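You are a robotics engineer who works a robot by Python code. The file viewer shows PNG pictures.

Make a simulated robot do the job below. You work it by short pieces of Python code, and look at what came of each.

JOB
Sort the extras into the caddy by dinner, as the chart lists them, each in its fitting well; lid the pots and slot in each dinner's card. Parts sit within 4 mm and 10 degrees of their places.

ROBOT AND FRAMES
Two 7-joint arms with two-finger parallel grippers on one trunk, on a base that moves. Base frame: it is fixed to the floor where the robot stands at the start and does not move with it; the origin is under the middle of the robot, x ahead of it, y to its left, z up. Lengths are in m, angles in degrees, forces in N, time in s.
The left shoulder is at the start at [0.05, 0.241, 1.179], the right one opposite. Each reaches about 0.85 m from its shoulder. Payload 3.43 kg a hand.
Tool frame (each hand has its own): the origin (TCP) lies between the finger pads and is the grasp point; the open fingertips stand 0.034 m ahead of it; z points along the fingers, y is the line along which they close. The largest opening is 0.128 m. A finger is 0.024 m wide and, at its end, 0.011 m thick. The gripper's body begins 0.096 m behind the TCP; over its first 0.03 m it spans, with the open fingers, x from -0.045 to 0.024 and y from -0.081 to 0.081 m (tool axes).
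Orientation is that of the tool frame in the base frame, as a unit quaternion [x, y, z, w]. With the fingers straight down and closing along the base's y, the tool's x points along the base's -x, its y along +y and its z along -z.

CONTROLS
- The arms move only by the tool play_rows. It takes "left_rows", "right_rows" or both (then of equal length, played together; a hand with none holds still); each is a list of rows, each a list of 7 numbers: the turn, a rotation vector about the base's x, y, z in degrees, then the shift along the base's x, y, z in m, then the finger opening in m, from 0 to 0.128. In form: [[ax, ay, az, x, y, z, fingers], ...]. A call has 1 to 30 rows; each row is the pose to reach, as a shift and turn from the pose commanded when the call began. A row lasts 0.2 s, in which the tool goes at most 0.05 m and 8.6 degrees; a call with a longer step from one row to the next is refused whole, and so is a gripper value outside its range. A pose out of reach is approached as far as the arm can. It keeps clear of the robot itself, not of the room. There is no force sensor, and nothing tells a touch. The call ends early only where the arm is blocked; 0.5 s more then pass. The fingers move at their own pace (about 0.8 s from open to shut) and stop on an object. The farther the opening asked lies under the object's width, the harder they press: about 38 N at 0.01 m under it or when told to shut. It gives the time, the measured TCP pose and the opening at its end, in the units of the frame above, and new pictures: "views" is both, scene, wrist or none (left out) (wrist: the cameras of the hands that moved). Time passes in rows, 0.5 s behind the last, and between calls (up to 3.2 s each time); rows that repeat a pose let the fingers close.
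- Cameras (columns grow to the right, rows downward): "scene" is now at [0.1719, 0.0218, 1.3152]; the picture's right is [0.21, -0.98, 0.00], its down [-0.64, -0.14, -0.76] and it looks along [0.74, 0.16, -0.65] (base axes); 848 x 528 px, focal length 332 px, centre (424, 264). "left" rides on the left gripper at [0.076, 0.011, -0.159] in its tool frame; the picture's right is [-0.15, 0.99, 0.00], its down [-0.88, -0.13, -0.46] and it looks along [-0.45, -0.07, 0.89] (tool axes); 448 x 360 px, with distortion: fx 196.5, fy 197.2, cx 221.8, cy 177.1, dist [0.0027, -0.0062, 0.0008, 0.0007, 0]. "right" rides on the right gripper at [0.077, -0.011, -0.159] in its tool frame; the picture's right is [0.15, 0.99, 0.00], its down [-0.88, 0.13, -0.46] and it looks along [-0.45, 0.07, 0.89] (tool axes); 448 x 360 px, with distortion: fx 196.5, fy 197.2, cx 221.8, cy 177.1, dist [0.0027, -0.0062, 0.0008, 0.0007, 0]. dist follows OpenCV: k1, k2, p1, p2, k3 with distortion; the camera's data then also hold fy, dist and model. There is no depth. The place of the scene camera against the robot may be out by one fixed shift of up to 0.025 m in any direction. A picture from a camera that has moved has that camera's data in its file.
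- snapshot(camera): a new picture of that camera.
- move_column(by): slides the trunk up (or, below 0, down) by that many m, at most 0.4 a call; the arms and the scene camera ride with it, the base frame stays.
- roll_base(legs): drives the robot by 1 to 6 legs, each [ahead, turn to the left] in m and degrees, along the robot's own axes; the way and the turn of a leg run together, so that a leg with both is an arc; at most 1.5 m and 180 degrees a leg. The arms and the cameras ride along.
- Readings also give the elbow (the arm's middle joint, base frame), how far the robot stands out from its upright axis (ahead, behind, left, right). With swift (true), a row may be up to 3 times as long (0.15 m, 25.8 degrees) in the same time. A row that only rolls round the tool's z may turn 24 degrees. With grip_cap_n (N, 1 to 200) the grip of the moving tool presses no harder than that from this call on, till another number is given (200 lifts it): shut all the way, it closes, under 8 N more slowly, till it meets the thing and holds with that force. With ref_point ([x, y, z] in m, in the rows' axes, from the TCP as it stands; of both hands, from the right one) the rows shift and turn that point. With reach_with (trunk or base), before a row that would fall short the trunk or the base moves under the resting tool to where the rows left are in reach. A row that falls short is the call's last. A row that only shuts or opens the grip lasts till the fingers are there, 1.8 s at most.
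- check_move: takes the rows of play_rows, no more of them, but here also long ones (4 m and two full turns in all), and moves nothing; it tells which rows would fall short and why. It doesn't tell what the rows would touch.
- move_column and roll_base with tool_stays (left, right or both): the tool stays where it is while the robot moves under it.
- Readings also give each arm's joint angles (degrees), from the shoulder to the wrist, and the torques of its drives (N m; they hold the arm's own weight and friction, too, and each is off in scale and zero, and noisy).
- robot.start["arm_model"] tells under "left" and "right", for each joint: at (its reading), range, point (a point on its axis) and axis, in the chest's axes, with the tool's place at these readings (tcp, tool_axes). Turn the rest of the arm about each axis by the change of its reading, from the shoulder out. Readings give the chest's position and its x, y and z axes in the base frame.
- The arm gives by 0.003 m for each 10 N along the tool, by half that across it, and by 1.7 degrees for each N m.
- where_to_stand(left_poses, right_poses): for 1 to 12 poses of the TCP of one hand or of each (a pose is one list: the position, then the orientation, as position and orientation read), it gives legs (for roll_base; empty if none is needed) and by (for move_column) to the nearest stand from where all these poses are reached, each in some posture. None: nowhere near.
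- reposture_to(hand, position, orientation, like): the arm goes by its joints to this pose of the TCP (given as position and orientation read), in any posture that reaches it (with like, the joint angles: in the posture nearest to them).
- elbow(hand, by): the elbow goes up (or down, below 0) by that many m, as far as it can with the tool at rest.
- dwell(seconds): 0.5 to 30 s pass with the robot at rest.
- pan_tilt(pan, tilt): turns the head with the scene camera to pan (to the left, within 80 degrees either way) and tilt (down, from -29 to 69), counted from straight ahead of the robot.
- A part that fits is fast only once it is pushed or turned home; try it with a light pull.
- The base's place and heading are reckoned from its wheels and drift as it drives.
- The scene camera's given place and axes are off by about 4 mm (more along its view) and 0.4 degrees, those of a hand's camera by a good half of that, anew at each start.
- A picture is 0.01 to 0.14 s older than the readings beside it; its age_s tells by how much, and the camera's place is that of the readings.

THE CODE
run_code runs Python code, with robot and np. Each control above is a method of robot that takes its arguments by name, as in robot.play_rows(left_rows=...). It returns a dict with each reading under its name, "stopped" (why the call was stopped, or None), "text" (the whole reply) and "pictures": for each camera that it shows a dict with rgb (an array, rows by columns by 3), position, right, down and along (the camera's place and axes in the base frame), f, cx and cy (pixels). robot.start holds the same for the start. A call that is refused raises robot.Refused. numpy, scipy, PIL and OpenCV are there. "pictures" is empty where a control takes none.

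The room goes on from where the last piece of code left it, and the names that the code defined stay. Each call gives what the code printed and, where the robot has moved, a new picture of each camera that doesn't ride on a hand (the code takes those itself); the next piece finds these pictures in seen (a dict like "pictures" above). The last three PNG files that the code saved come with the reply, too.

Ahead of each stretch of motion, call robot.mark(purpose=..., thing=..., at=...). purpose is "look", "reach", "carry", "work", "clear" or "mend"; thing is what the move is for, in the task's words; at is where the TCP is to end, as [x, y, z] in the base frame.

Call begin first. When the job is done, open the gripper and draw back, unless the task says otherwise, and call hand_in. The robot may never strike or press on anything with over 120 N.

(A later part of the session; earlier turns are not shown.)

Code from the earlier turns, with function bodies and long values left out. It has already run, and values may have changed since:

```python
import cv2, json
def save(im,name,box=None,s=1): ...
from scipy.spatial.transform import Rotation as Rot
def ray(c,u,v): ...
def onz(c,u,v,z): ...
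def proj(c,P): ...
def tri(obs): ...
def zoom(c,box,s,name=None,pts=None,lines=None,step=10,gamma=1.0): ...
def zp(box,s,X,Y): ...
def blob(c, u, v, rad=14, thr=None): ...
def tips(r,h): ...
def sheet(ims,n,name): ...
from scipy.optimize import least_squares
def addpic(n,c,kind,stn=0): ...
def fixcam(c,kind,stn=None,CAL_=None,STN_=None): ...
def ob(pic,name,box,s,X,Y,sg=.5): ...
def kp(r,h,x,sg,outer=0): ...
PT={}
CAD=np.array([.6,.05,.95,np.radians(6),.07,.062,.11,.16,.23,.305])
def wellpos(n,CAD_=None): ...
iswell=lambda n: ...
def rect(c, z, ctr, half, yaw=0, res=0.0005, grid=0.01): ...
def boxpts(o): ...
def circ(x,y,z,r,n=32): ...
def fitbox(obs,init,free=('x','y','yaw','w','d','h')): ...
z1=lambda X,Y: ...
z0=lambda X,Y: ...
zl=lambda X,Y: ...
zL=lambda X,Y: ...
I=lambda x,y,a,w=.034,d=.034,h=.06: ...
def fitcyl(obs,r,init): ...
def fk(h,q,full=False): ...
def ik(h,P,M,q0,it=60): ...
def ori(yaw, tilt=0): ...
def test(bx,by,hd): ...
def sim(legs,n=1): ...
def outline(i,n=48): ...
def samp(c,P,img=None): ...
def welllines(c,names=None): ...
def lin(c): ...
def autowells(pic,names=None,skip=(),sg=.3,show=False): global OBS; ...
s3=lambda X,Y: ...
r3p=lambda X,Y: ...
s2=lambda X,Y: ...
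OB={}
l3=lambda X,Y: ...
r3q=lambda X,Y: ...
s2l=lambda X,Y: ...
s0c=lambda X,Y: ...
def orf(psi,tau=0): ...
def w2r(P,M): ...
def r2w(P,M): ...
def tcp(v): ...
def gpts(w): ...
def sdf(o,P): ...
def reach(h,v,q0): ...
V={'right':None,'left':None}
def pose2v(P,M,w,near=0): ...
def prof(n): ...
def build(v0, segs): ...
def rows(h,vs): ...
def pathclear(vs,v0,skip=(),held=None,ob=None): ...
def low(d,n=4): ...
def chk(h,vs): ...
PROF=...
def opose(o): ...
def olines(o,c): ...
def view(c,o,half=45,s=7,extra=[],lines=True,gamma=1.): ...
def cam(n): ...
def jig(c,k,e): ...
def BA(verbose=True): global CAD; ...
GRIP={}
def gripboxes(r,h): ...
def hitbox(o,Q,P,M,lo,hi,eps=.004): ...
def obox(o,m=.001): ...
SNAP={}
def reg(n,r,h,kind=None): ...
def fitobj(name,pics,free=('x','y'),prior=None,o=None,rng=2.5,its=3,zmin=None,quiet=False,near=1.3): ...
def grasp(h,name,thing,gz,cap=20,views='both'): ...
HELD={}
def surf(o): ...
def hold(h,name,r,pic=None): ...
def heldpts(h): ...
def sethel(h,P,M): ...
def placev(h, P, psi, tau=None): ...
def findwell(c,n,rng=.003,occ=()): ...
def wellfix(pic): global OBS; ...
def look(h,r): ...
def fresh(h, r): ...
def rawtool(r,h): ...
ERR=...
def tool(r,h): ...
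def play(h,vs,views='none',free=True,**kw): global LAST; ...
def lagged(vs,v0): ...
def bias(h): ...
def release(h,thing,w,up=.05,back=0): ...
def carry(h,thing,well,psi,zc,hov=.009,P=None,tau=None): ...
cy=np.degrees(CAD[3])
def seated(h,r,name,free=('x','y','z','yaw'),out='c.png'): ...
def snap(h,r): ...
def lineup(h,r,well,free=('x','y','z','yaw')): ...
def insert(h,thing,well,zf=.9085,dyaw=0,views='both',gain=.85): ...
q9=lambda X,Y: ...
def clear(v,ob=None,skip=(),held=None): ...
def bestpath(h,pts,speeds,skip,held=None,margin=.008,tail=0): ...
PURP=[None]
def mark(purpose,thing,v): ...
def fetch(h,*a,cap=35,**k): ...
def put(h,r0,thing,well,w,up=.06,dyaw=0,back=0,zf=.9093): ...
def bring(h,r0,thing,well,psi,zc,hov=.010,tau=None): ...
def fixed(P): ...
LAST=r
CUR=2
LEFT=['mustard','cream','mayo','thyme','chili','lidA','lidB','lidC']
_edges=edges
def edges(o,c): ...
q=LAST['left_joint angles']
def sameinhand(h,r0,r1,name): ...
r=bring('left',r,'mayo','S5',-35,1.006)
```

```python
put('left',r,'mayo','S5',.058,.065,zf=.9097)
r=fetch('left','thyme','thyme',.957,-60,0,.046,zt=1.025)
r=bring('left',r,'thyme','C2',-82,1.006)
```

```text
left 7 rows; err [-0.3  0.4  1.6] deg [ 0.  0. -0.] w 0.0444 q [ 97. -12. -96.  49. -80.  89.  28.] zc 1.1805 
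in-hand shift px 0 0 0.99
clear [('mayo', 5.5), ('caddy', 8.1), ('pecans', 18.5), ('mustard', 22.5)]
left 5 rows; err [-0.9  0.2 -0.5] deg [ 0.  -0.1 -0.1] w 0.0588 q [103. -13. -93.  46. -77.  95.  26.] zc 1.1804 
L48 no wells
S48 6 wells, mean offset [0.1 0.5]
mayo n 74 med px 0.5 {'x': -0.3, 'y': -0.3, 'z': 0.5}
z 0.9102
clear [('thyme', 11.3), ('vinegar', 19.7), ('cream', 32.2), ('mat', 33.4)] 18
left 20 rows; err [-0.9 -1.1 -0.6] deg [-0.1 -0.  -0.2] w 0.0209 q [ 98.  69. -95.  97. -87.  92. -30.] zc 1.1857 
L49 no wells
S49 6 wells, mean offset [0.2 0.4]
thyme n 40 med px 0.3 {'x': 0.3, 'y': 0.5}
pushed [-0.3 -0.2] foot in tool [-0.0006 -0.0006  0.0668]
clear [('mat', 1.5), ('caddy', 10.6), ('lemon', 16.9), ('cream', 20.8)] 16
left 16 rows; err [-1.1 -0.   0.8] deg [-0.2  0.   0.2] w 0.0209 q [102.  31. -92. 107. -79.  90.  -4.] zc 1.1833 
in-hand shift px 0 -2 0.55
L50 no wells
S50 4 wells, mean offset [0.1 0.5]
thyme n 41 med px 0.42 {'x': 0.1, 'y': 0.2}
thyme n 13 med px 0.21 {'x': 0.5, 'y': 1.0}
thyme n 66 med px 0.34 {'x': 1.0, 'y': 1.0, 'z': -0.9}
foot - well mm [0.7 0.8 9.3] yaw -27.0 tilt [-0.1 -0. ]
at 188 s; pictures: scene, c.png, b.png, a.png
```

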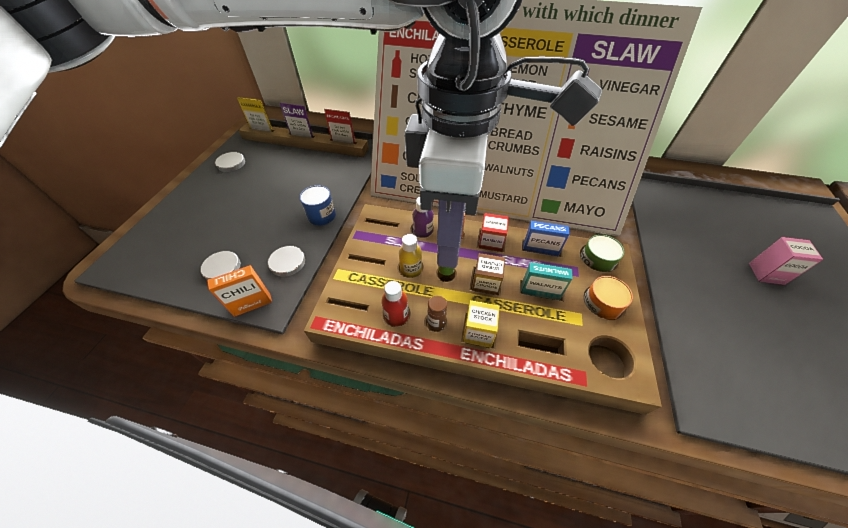

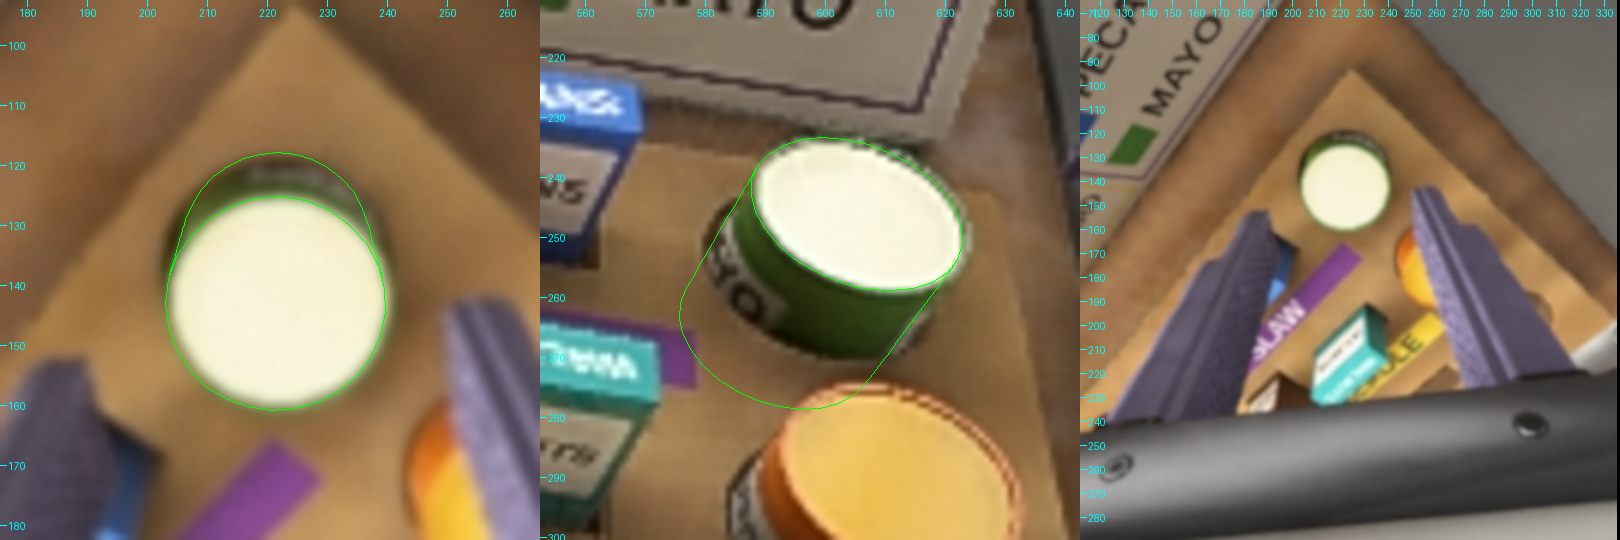

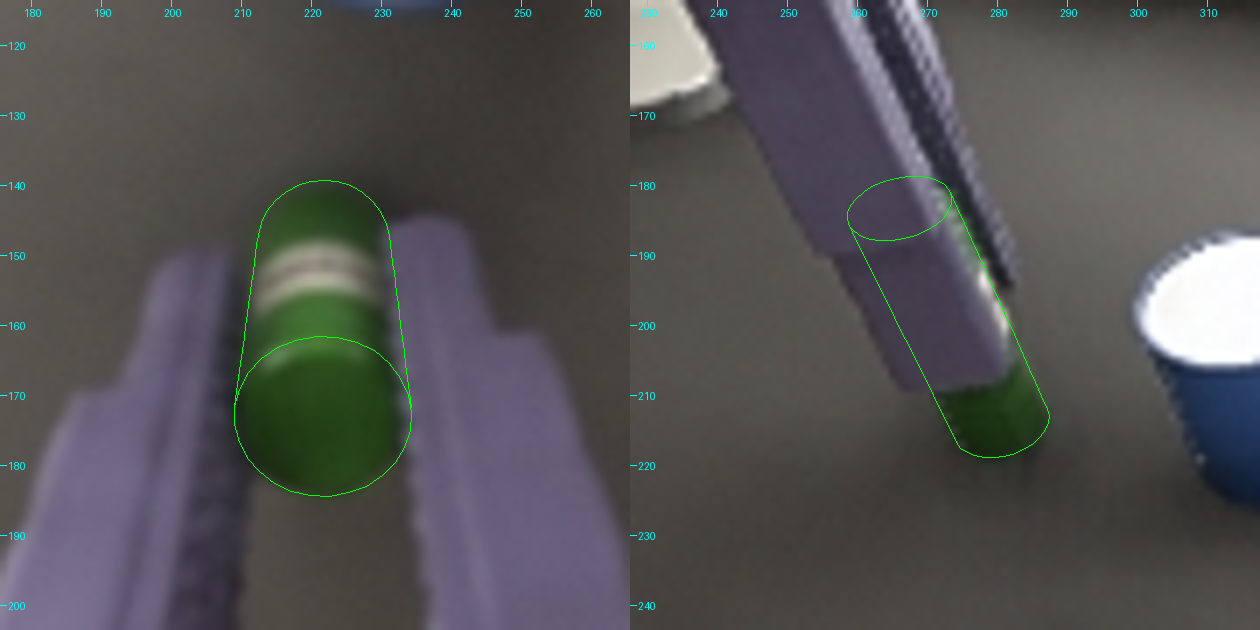

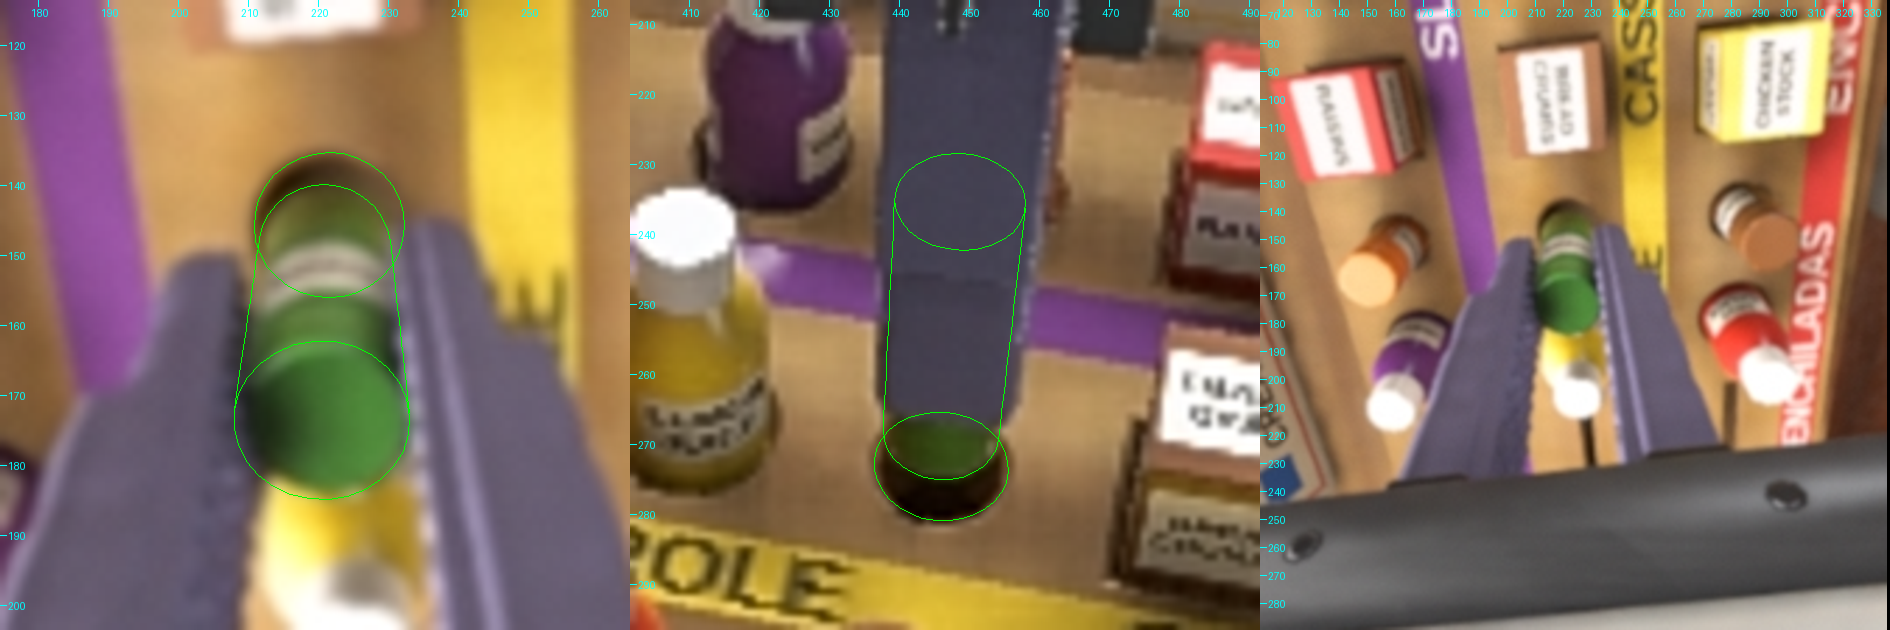

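```python
OB['thyme']['x']-=.0005;OB['thyme']['y']-=.0004;cy=np.degrees(CAD[3])
put('left',r,'thyme','C2',.036,.068,zf=.9095)
r=fetch('left','chili','chili',.957,np.degrees(OB['chili']['yaw'])-90,0,.040,zt=1.025)
r=bring('left',r,'chili','E4',cy-90,1.006)
```

```text
left 7 rows; err [-0.6  0.5  1.5] deg [-0.1 -0.1  0.2] w 0.0209 q [100.  31. -96. 108. -82.  87.  -3.] zc 1.1834 
in-hand shift px -1 0 0.87
clear [('thyme', 6.4), ('caddy', 12.3), ('crumbs', 22.4), ('lemon', 26.8)]
left 5 rows; err [ 0.2 -1.1 -0.3] deg [-0.3 -0.2  0.2] w 0.0356 q [105.  30. -90. 106. -75.  93.  -4.] zc 1.1833 
L51 no wells
S51 5 wells, mean offset [0.1 0.4]
thyme n 77 med px 0.34 {'x': 0.6, 'y': 0.9, 'z': 1.4}
z 0.9109
clear [('chili', 10.3), ('lemon', 21.9), ('hot', 23.0), ('mat', 33.4)] 12
left 14 rows; err [ 0.3  0.1 -0.8] deg [-0.2  0.   0.1] w 0.0147 q [101.  87. -94. 137. -85.  94.   6.] zc 1.1831 
L52 no wells
S52 5 wells, mean offset [0.2 0.4]
chili n 59 med px 0.39 {'x': -0.2, 'y': 1.2}
pushed [0.1 0.1] foot in tool [-0.0012 -0.0008  0.0667]
clear [('mat', 1.5), ('caddy', 10.5), ('hot', 16.1), ('stock', 19.1)] 15
left 15 rows; err [-0.3 -1.1 -1.3] deg [-0.   0.   0.3] w 0.0146 q [104.   8. -93. 101. -76.  86.  11.] zc 1.1818 
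in-hand shift px -1 -6 0.71
L53 1 wells, mean offset [1.3 0.6]
S53 3 wells, mean offset [0.2 0.5]
chili n 61 med px 0.47 {'x': -1.1, 'y': -1.0}
chili n 67 med px 0.36 {'x': -1.1, 'y': -0.8}
chili n 129 med px 0.41 {'x': -0.8, 'y': -1.1, 'z': -0.7, 'yaw': -0.9}
foot - well mm [-0.9 -1.5  8.9] yaw -0.6 tilt [ 0.1 -0.1]
at 199 s; pictures: scene, c.png, b.png, a.png
```

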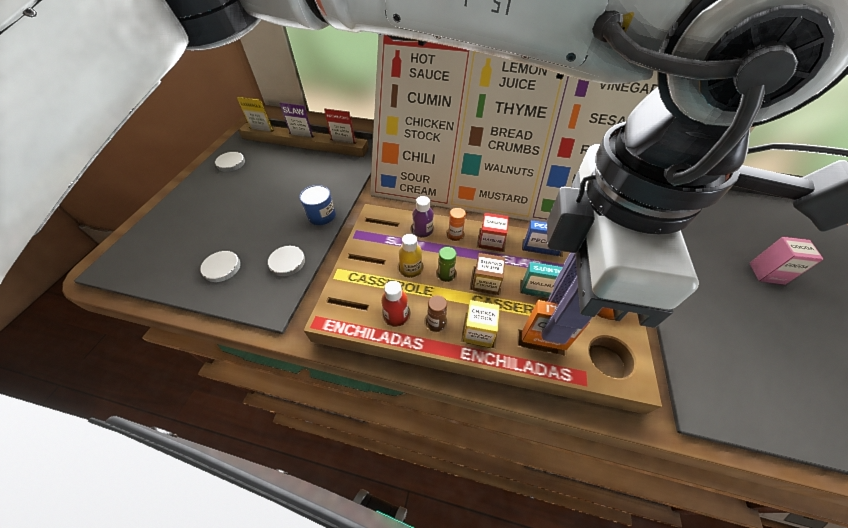

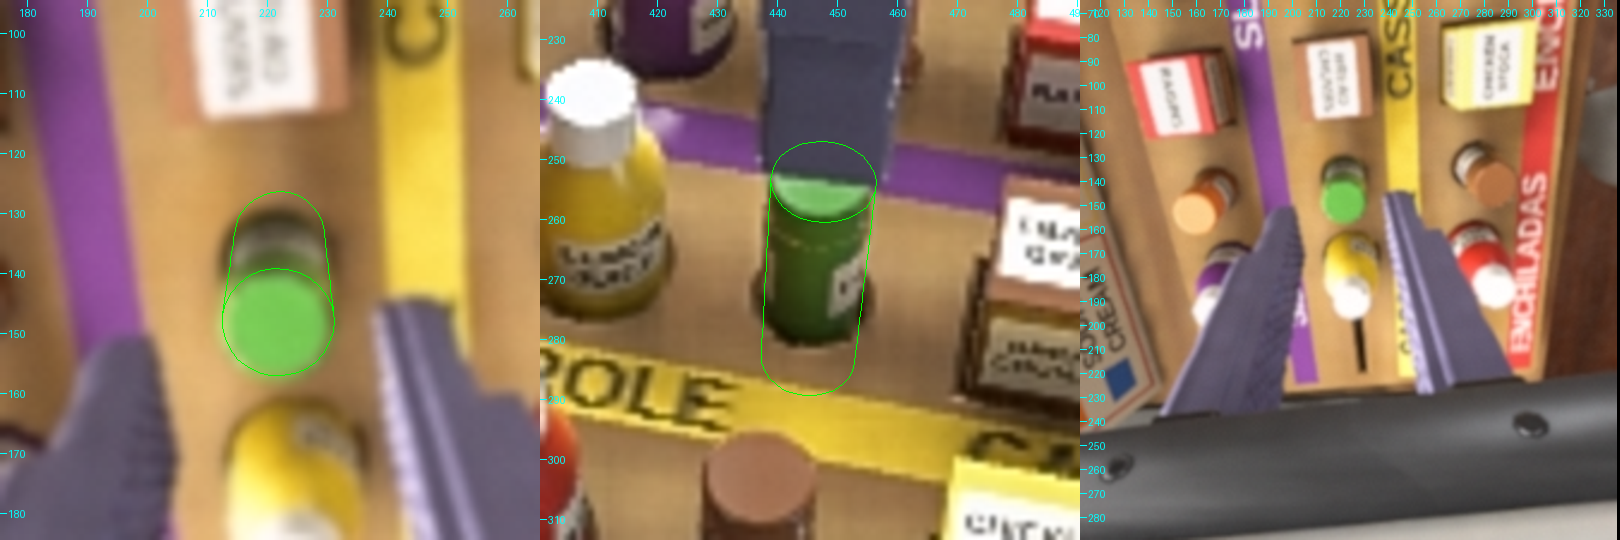

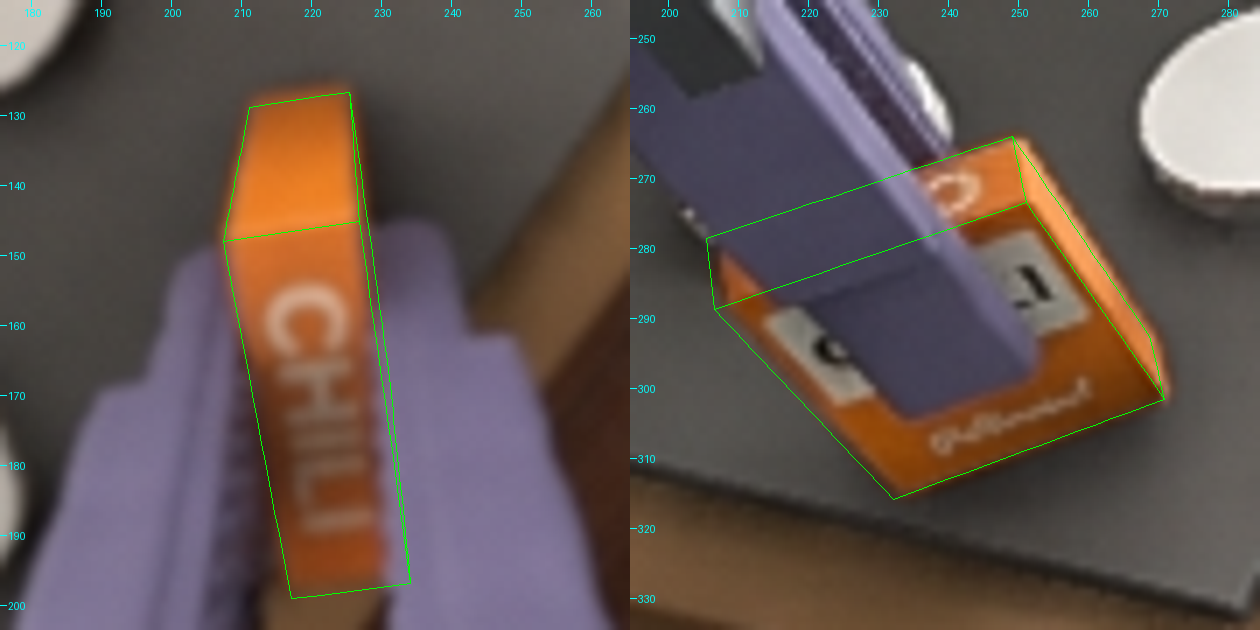

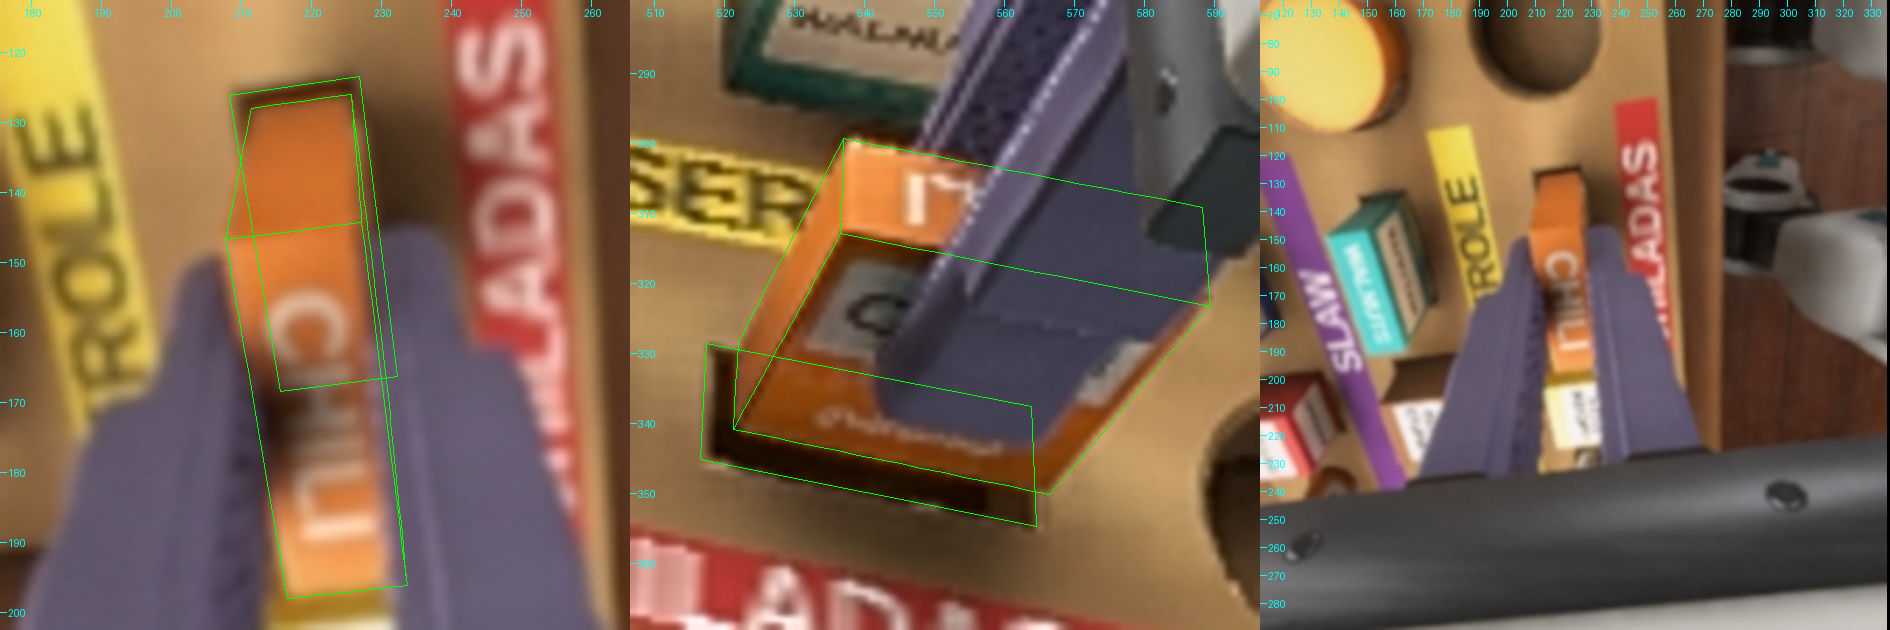

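```python
put('left',r,'chili','E4',.032,.068,zf=.9095,dyaw=.1)
r=fetch('left','cream','sour cream',.9525,-50,0,.070,zt=1.025)
r=bring('left',r,'sour cream','E5',-50,1.006)
```

```text
left 7 rows; err [ 0.2 -0.5  0.8] deg [-0.   0.1  0.2] w 0.0146 q [102.   8. -96. 102. -80.  84.  11.] zc 1.1818 
in-hand shift px 0 0 1.0
clear [('chili', 7.6), ('caddy', 12.2), ('walnuts', 36.3), ('mat', 37.4)]
left 5 rows; err [-0.4  0.4 -0.8] deg [-0.2  0.2  0.2] w 0.0326 q [108.   8. -90. 100. -72.  89.  10.] zc 1.1822 
L54 1 wells, mean offset [ 0.7 -0.4]
S54 4 wells, mean offset [0.2 0.6]
chili n 122 med px 0.21 {'x': 0.8, 'y': 0.2, 'z': 0.8, 'yaw': -0.2}
z 0.9103
clear [('cream', 11.0), ('lemon', 21.8), ('vinegar', 23.0), ('mat', 29.1)] 15
left 17 rows; err [-0.6  1.2  0.2] deg [-0.  -0.2  0.2] w 0.0444 q [ 101.   60. -100.   98.  -85.   88.  -10.] zc 1.1821 
L55 3 wells, mean offset [ 0.7 -0.3]
S55 4 wells, mean offset [0.2 0.4]
cream n 53 med px 0.83 {'x': 0.3, 'y': 0.2}
pushed [0.2 0.1] foot in tool [ 0.0011 -0.0003  0.0627]
clear [('mat', 1.2), ('caddy', 10.5), ('chili', 14.1), ('lemon', 16.1)] 17
left 17 rows; err [-0.7  0.3 -0.1] deg [-0.   0.2  0.1] w 0.0002 q [106.  -7. -96.  85. -73.  84.  42.] zc 1.1826 
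Traceback (most recent call last):
  File "code51", line 4, in <module>
    r=bring('left',r,'sour cream','E5',-50,1.006)
  File "code37", line 9, in bring
    if abs(r[h+'_width']-r0[h+'_width'])>.003:raise RuntimeError('grip changed')
                                              ^^^^^^^^^^^^^^^^^^^^^^^^^^^^^^^^^^
RuntimeError: grip changed
at 210 s; pictures: scene, c.png, b.png
```

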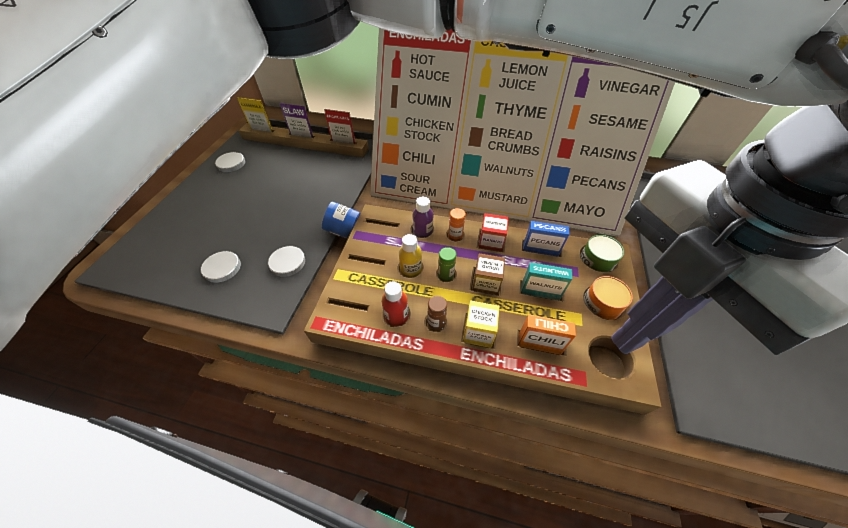

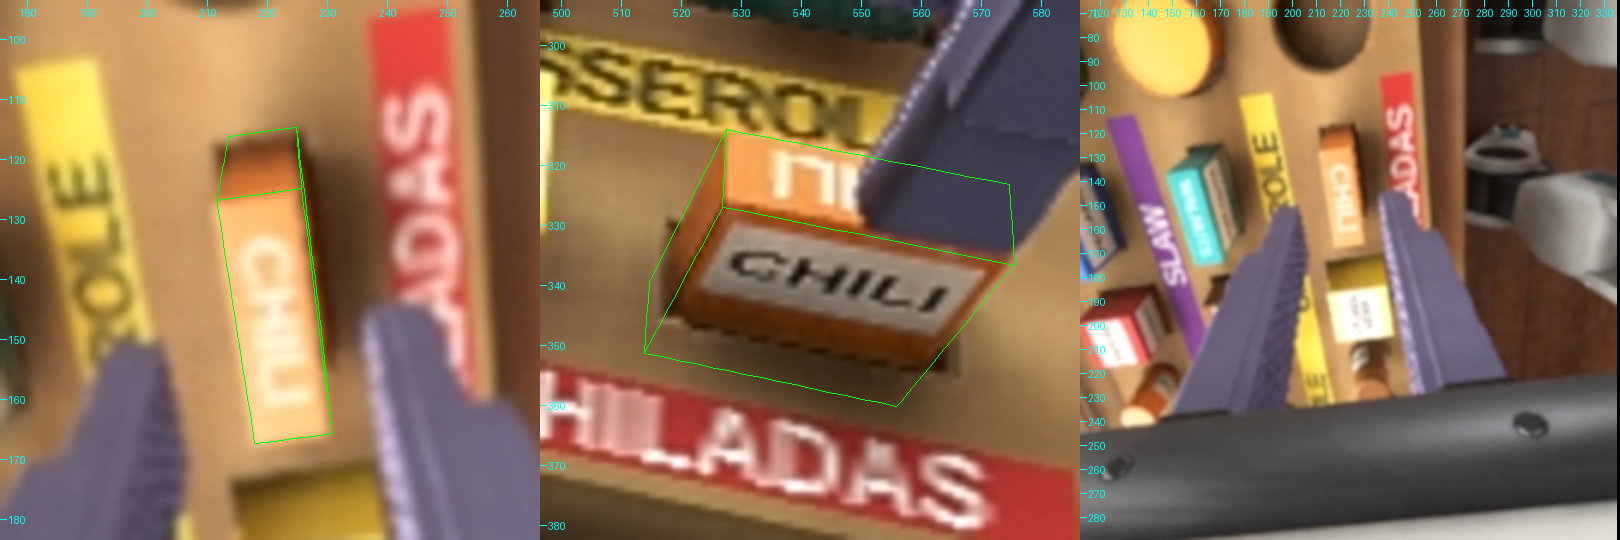

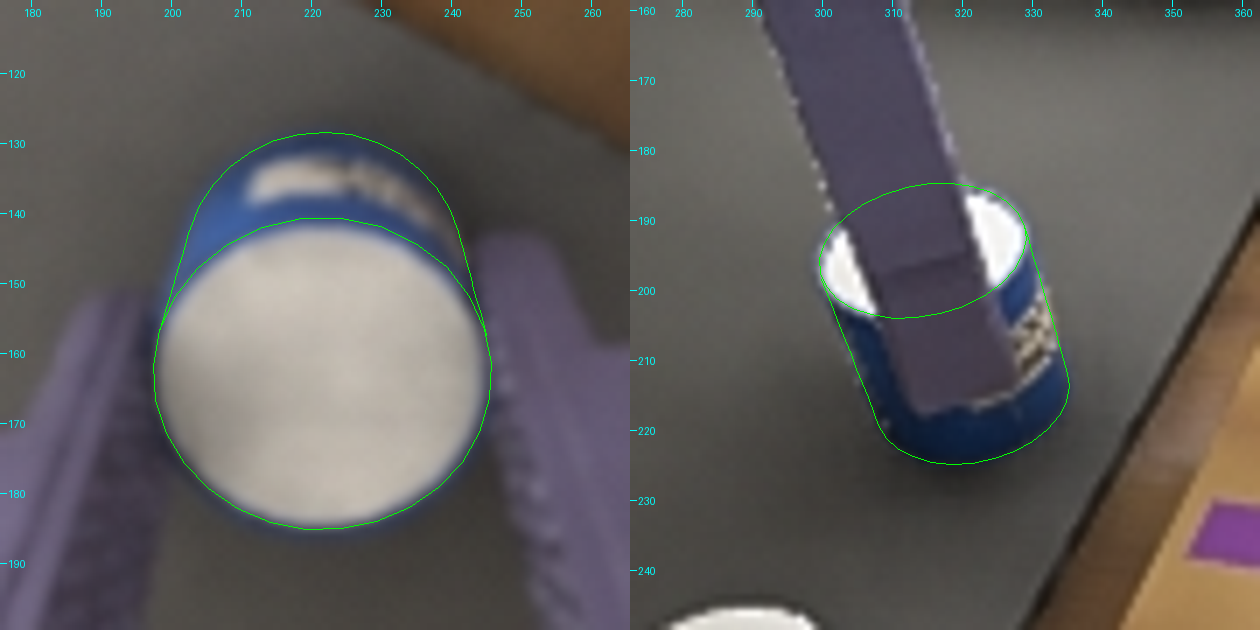

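```python
HELD.pop('left');r=LAST;OB['cream'].update(x=.73,y=.13,z=.908,rx=0,ry=0);a,b=look('left',r);c=cam(b)
sheet([zoom(c,(300,180,390,260),11),zoom(c,(300,180,390,260),11,gamma=.55)],2,'a.png')
Rr=robot.snapshot(camera='right')['pictures']['right'];save(Rr,'b.png',s=3);save(cam(a),'c.png',s=2.5);print(r['text'])
```

```text
L56 no wells
S56 4 wells, mean offset [0.1 0.4]
clock: 210.2
left_position: [0.6262, -0.2542, 1.0057]
left_orientation: [0.906, -0.422, -0.001, 0.0]
left_width: 0.0002
left_joint angles: [106.3, -6.7, -95.6, 85.0, -73.1, 84.3, 42.2]
left_joint torques: [10.89, 1.61, 6.06, -1.24, -0.16, -0.19, 0.01]
left_elbow: [0.6178, 0.0434, 1.2627]
right_position: [0.6772, -0.508, 1.1042]
right_orientation: [0.801, 0.558, 0.178, -0.125]
right_width: 0.059
right_joint angles: [115.2, 79.3, -94.0, 98.9, -62.6, 93.1, -46.9]
right_joint torques: [7.23, -4.69, 6.8, -1.4, 0.49, -0.31, -0.06]
right_elbow: [0.3657, -0.6727, 1.2161]
left joints allow a turn about the tool's z of: [210.0, -140.0]
trunk travel left (down, up): [-0.354, 0.047]
robot x, y, heading: [0.2663, -0.1244, -2.0]
stands out: [0.478, 0.28, 0.297, 0.599]
chest position: [0.2684, -0.1293, 1.1826]
chest axes: [[0.9993, -0.0364, 0.0], [0.0364, 0.9993, 0.0], [0.0, 0.0, 1.0]]
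head pan, tilt: [19.9, 52.1]
at 210 s; pictures: a.png, b.png, c.png
```

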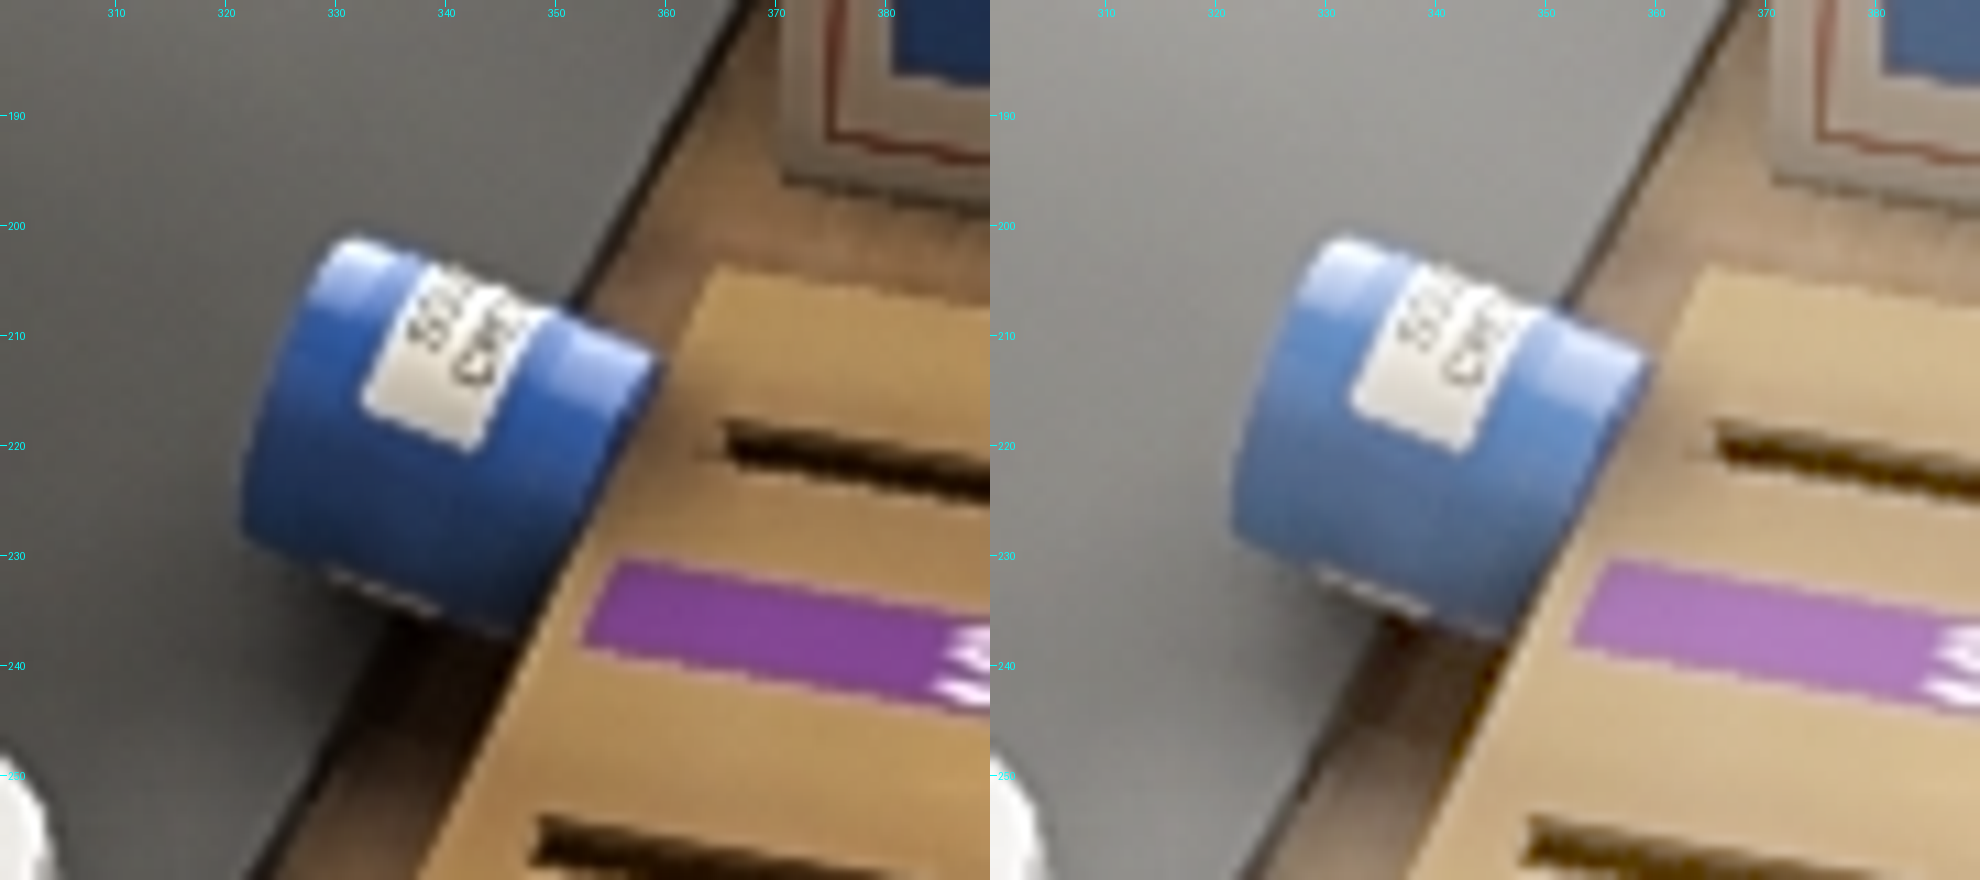

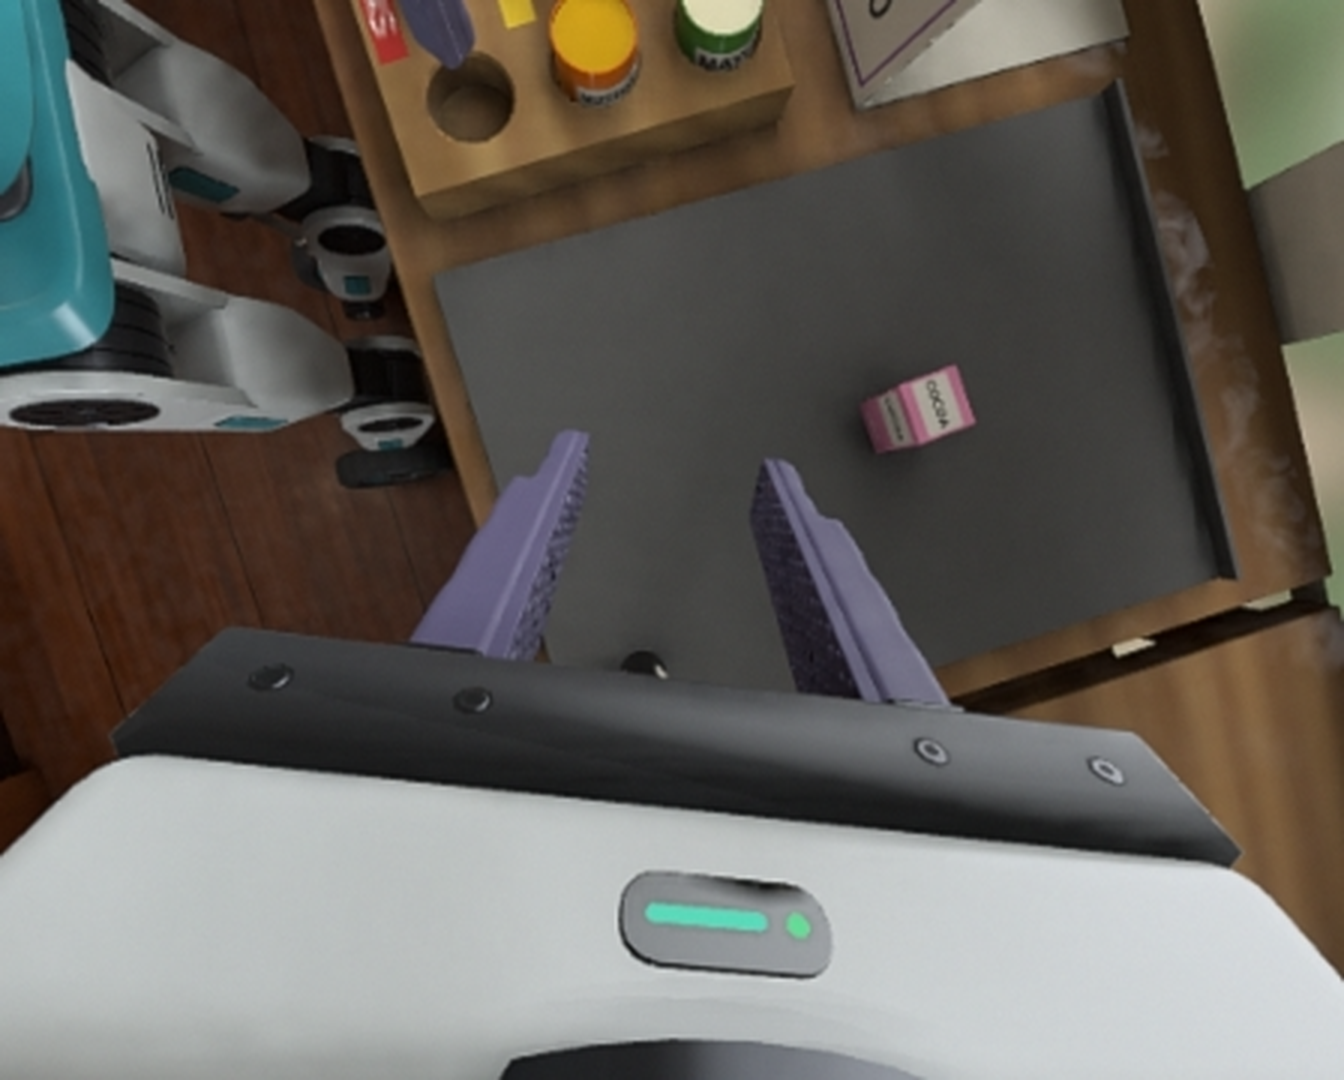

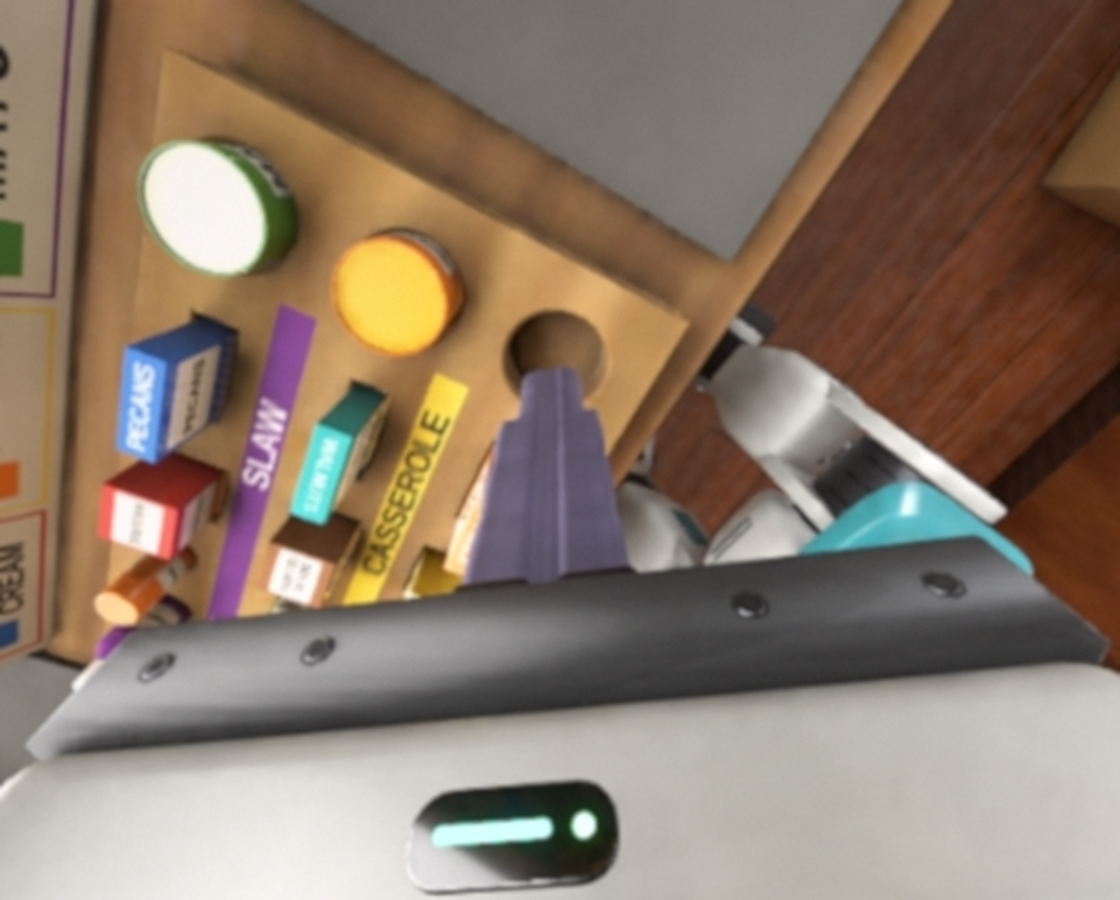

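```python
def cylpts(p,r=.0228,h=.045,n=72):
    C=np.array(p[:3]);az,el=p[3],p[4];a=np.array([np.cos(az)*np.cos(el),np.sin(az)*np.cos(el),np.sin(el)])
    u=np.cross([0,0,1],a);u/=np.linalg.norm(u);v=np.cross(a,u);t=np.linspace(0,2*np.pi,n+1)[:,None]
    ring=r*(np.cos(t)*u+np.sin(t)*v);return C-a*h/2+ring,C+a*h/2+ring,a
def hulld(c,p,uv):
    b,t,a=cylpts(p);H=cv2.convexHull((proj(c,np.vstack([b,t]))*50).astype(np.float32))
    return np.array([cv2.pointPolygonTest(H,(float(x*50),float(y*50)),True)/50 for x,y in uv])
k11=lambda X,Y:zp((300,180),11,X,Y)
sil=[k11(*p) for p in[(360,234),(325,255),(290,322),(255,420),(239,505),(250,540),(330,573),(440,615),(500,637),(420,254),(500,285),(590,322),(650,347),(666,368),(625,455),(585,520)]]
cS=cam('S56')
for z0 in(.928,.931,.94):
    s=least_squares(lambda p:np.r_[hulld(cS,p,sil)/.4,(p[2]-z0)/.002],[.735,.13,z0,np.radians(120),.05],x_scale=[.002,.002,.002,.05,.05],diff_step=1e-4)
    p=s.x;b,t,a=cylpts(p);A=np.vstack([b,t]);yp=-A[:,0]*np.sin(CAD[3])+A[:,1]*np.cos(CAD[3])
    print(p[:3],np.degrees(p[3:]),'rms',np.sqrt(np.mean(s.fun**2)).round(2),'lowest',b[:,2].min().round(4),t[:,2].min().round(4),"y' range",yp.min().round(4),yp.max().round(4))
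    if z0==.931:PC=p
for n in('cfl','mLfr'):print(n,PT[n],-PT[n][0]*np.sin(CAD[3])+PT[n][1]*np.cos(CAD[3]))
b,t,a=cylpts(PC);zoom(cS,(300,180,390,260),11,'a.png',lines=[proj(cS,b),proj(cS,t)],pts=sil,gamma=.7)
```

```text
[0.7345 0.1386 0.9303] [98.0098 22.3842] rms 1.15 lowest 0.9007 0.9178 y' range 0.04 0.0991
[0.7327 0.1372 0.9325] [98.3566 22.6961] rms 1.07 lowest 0.9028 0.9201 y' range 0.0388 0.0979
[0.7272 0.133  0.9388] [99.1943 23.4489] rms 1.05 lowest 0.909 0.9269 y' range 0.0349 0.0945
cfl [0.5505 0.0939 0.9332] 0.042203919795844896
mLfr [0.5493 0.1346 0.9054] 0.08284182249164032
at 210 s; pictures: a.png
```

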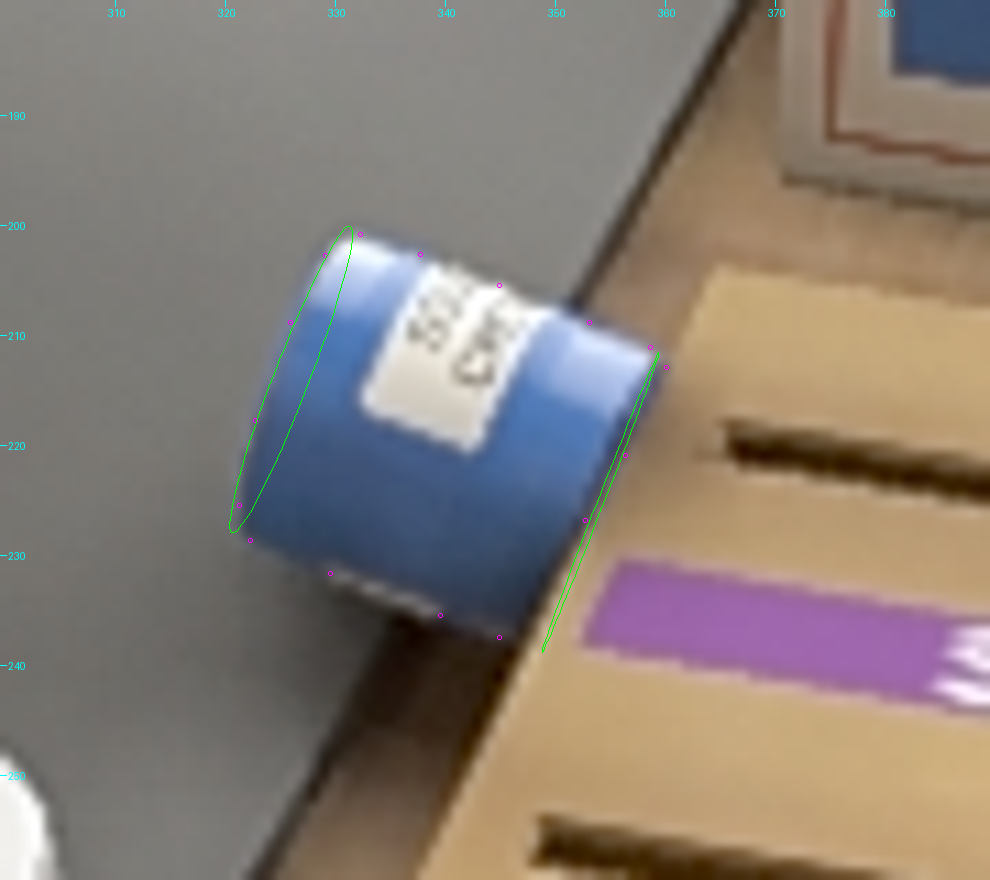

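```python
def sdf(o,P):
    Po,Mo=opose(o);d=(P-Po)@Mo;dz=np.abs(d[:,2]-o['h']/2)-o['h']/2
    q=np.stack([np.abs(d[:,0])-o['d']/2,np.abs(d[:,1])-o['w']/2,dz],1) if 'd' in o else np.stack([np.hypot(d[:,0],d[:,1])-o['r'],dz],1)
    return np.linalg.norm(np.maximum(q,0),axis=1)+np.minimum(q.max(1),0)
def tiltvec(z):
    rv=np.cross([0,0,1],z);s=np.linalg.norm(rv);return rv*np.arctan2(s,z[2])/max(s,1e-9)
def sethel(h,P,M):
    n,p,m=HELD[h];Po=P+M@p;Mo=M@m;rv=tiltvec(Mo[:,2]);Mz=Rot.from_rotvec(-rv).as_matrix()@Mo
    OB[n].update(x=Po[0],y=Po[1],z=Po[2],yaw=np.arctan2(Mz[1,0],Mz[0,0]),rx=rv[0],ry=rv[1])
def setcyl(n,p):
    a=cylpts(p)[2];f=p[:3]-a*.0225;rv=tiltvec(a);OB[n].update(x=f[0],y=f[1],z=f[2],rx=rv[0],ry=rv[1],yaw=0)
PC=np.array([.735,.139,.930,np.radians(98),np.radians(20)]);setcyl('cream',PC)
a=cylpts(PC)[2];G=PC[:3]+a*.024;v=np.r_[G,-82,55,.074];d=orf(-82,55)[:,2]
pre=v.copy();pre[:3]+=-.055*d+[0,0,.015];print(v,pre,low(clear(v)),low(clear(pre)))
up=V['left'].copy();up[2]=1.04;up[5]=.03;mid=pre.copy();mid[2]=1.04
vs,cl=bestpath('left',[up,mid,pre],[.03,.042,.022],[],margin=.02);print(low(cl),len(vs),chk('left',vs));assert min(cl.values())>.012
PURP[0]='mend';mark('mend','sour cream',v);r=play('left',vs,'both');la,sb=look('left',r)
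b_,t_,_=cylpts(PC)
sheet([view(cam(p),dict(x=PC[0],y=PC[1],z=PC[2],h=0),45,9,extra=[proj(cam(p),b_),proj(cam(p),t_)],lines=False,gamma=.75) for p in(la,sb)],2,'a.png');save(cam(la),'b.png',s=2.5)
```

```text
[  0.7319   0.1613   0.9382 -82.      55.       0.074 ] [  0.7256   0.2059   0.9848 -82.      55.       0.074 ] [('mat', 11.2), ('cream', 14.4), ('lidB', 20.7), ('caddy', 28.4)] [('lidB', 49.0), ('cream', 49.3), ('mat', 57.7), ('chart', 87.7)]
[('cream', 23.9), ('chili', 29.2), ('lemon', 31.9), ('vinegar', 36.9)] 14 every row is in reach
left 14 rows; err [ 0.6 -0.4 -0.4] deg [-0.4 -0.2 -0.1] w 0.0736 q [ 77.  82. -85.  84. -35.  76. -90.] zc 1.1827 
L57 3 wells, mean offset [ 0.8 -2.2]
S57 4 wells, mean offset [0.3 0.2]
at 213 s; pictures: scene, a.png, b.png
```

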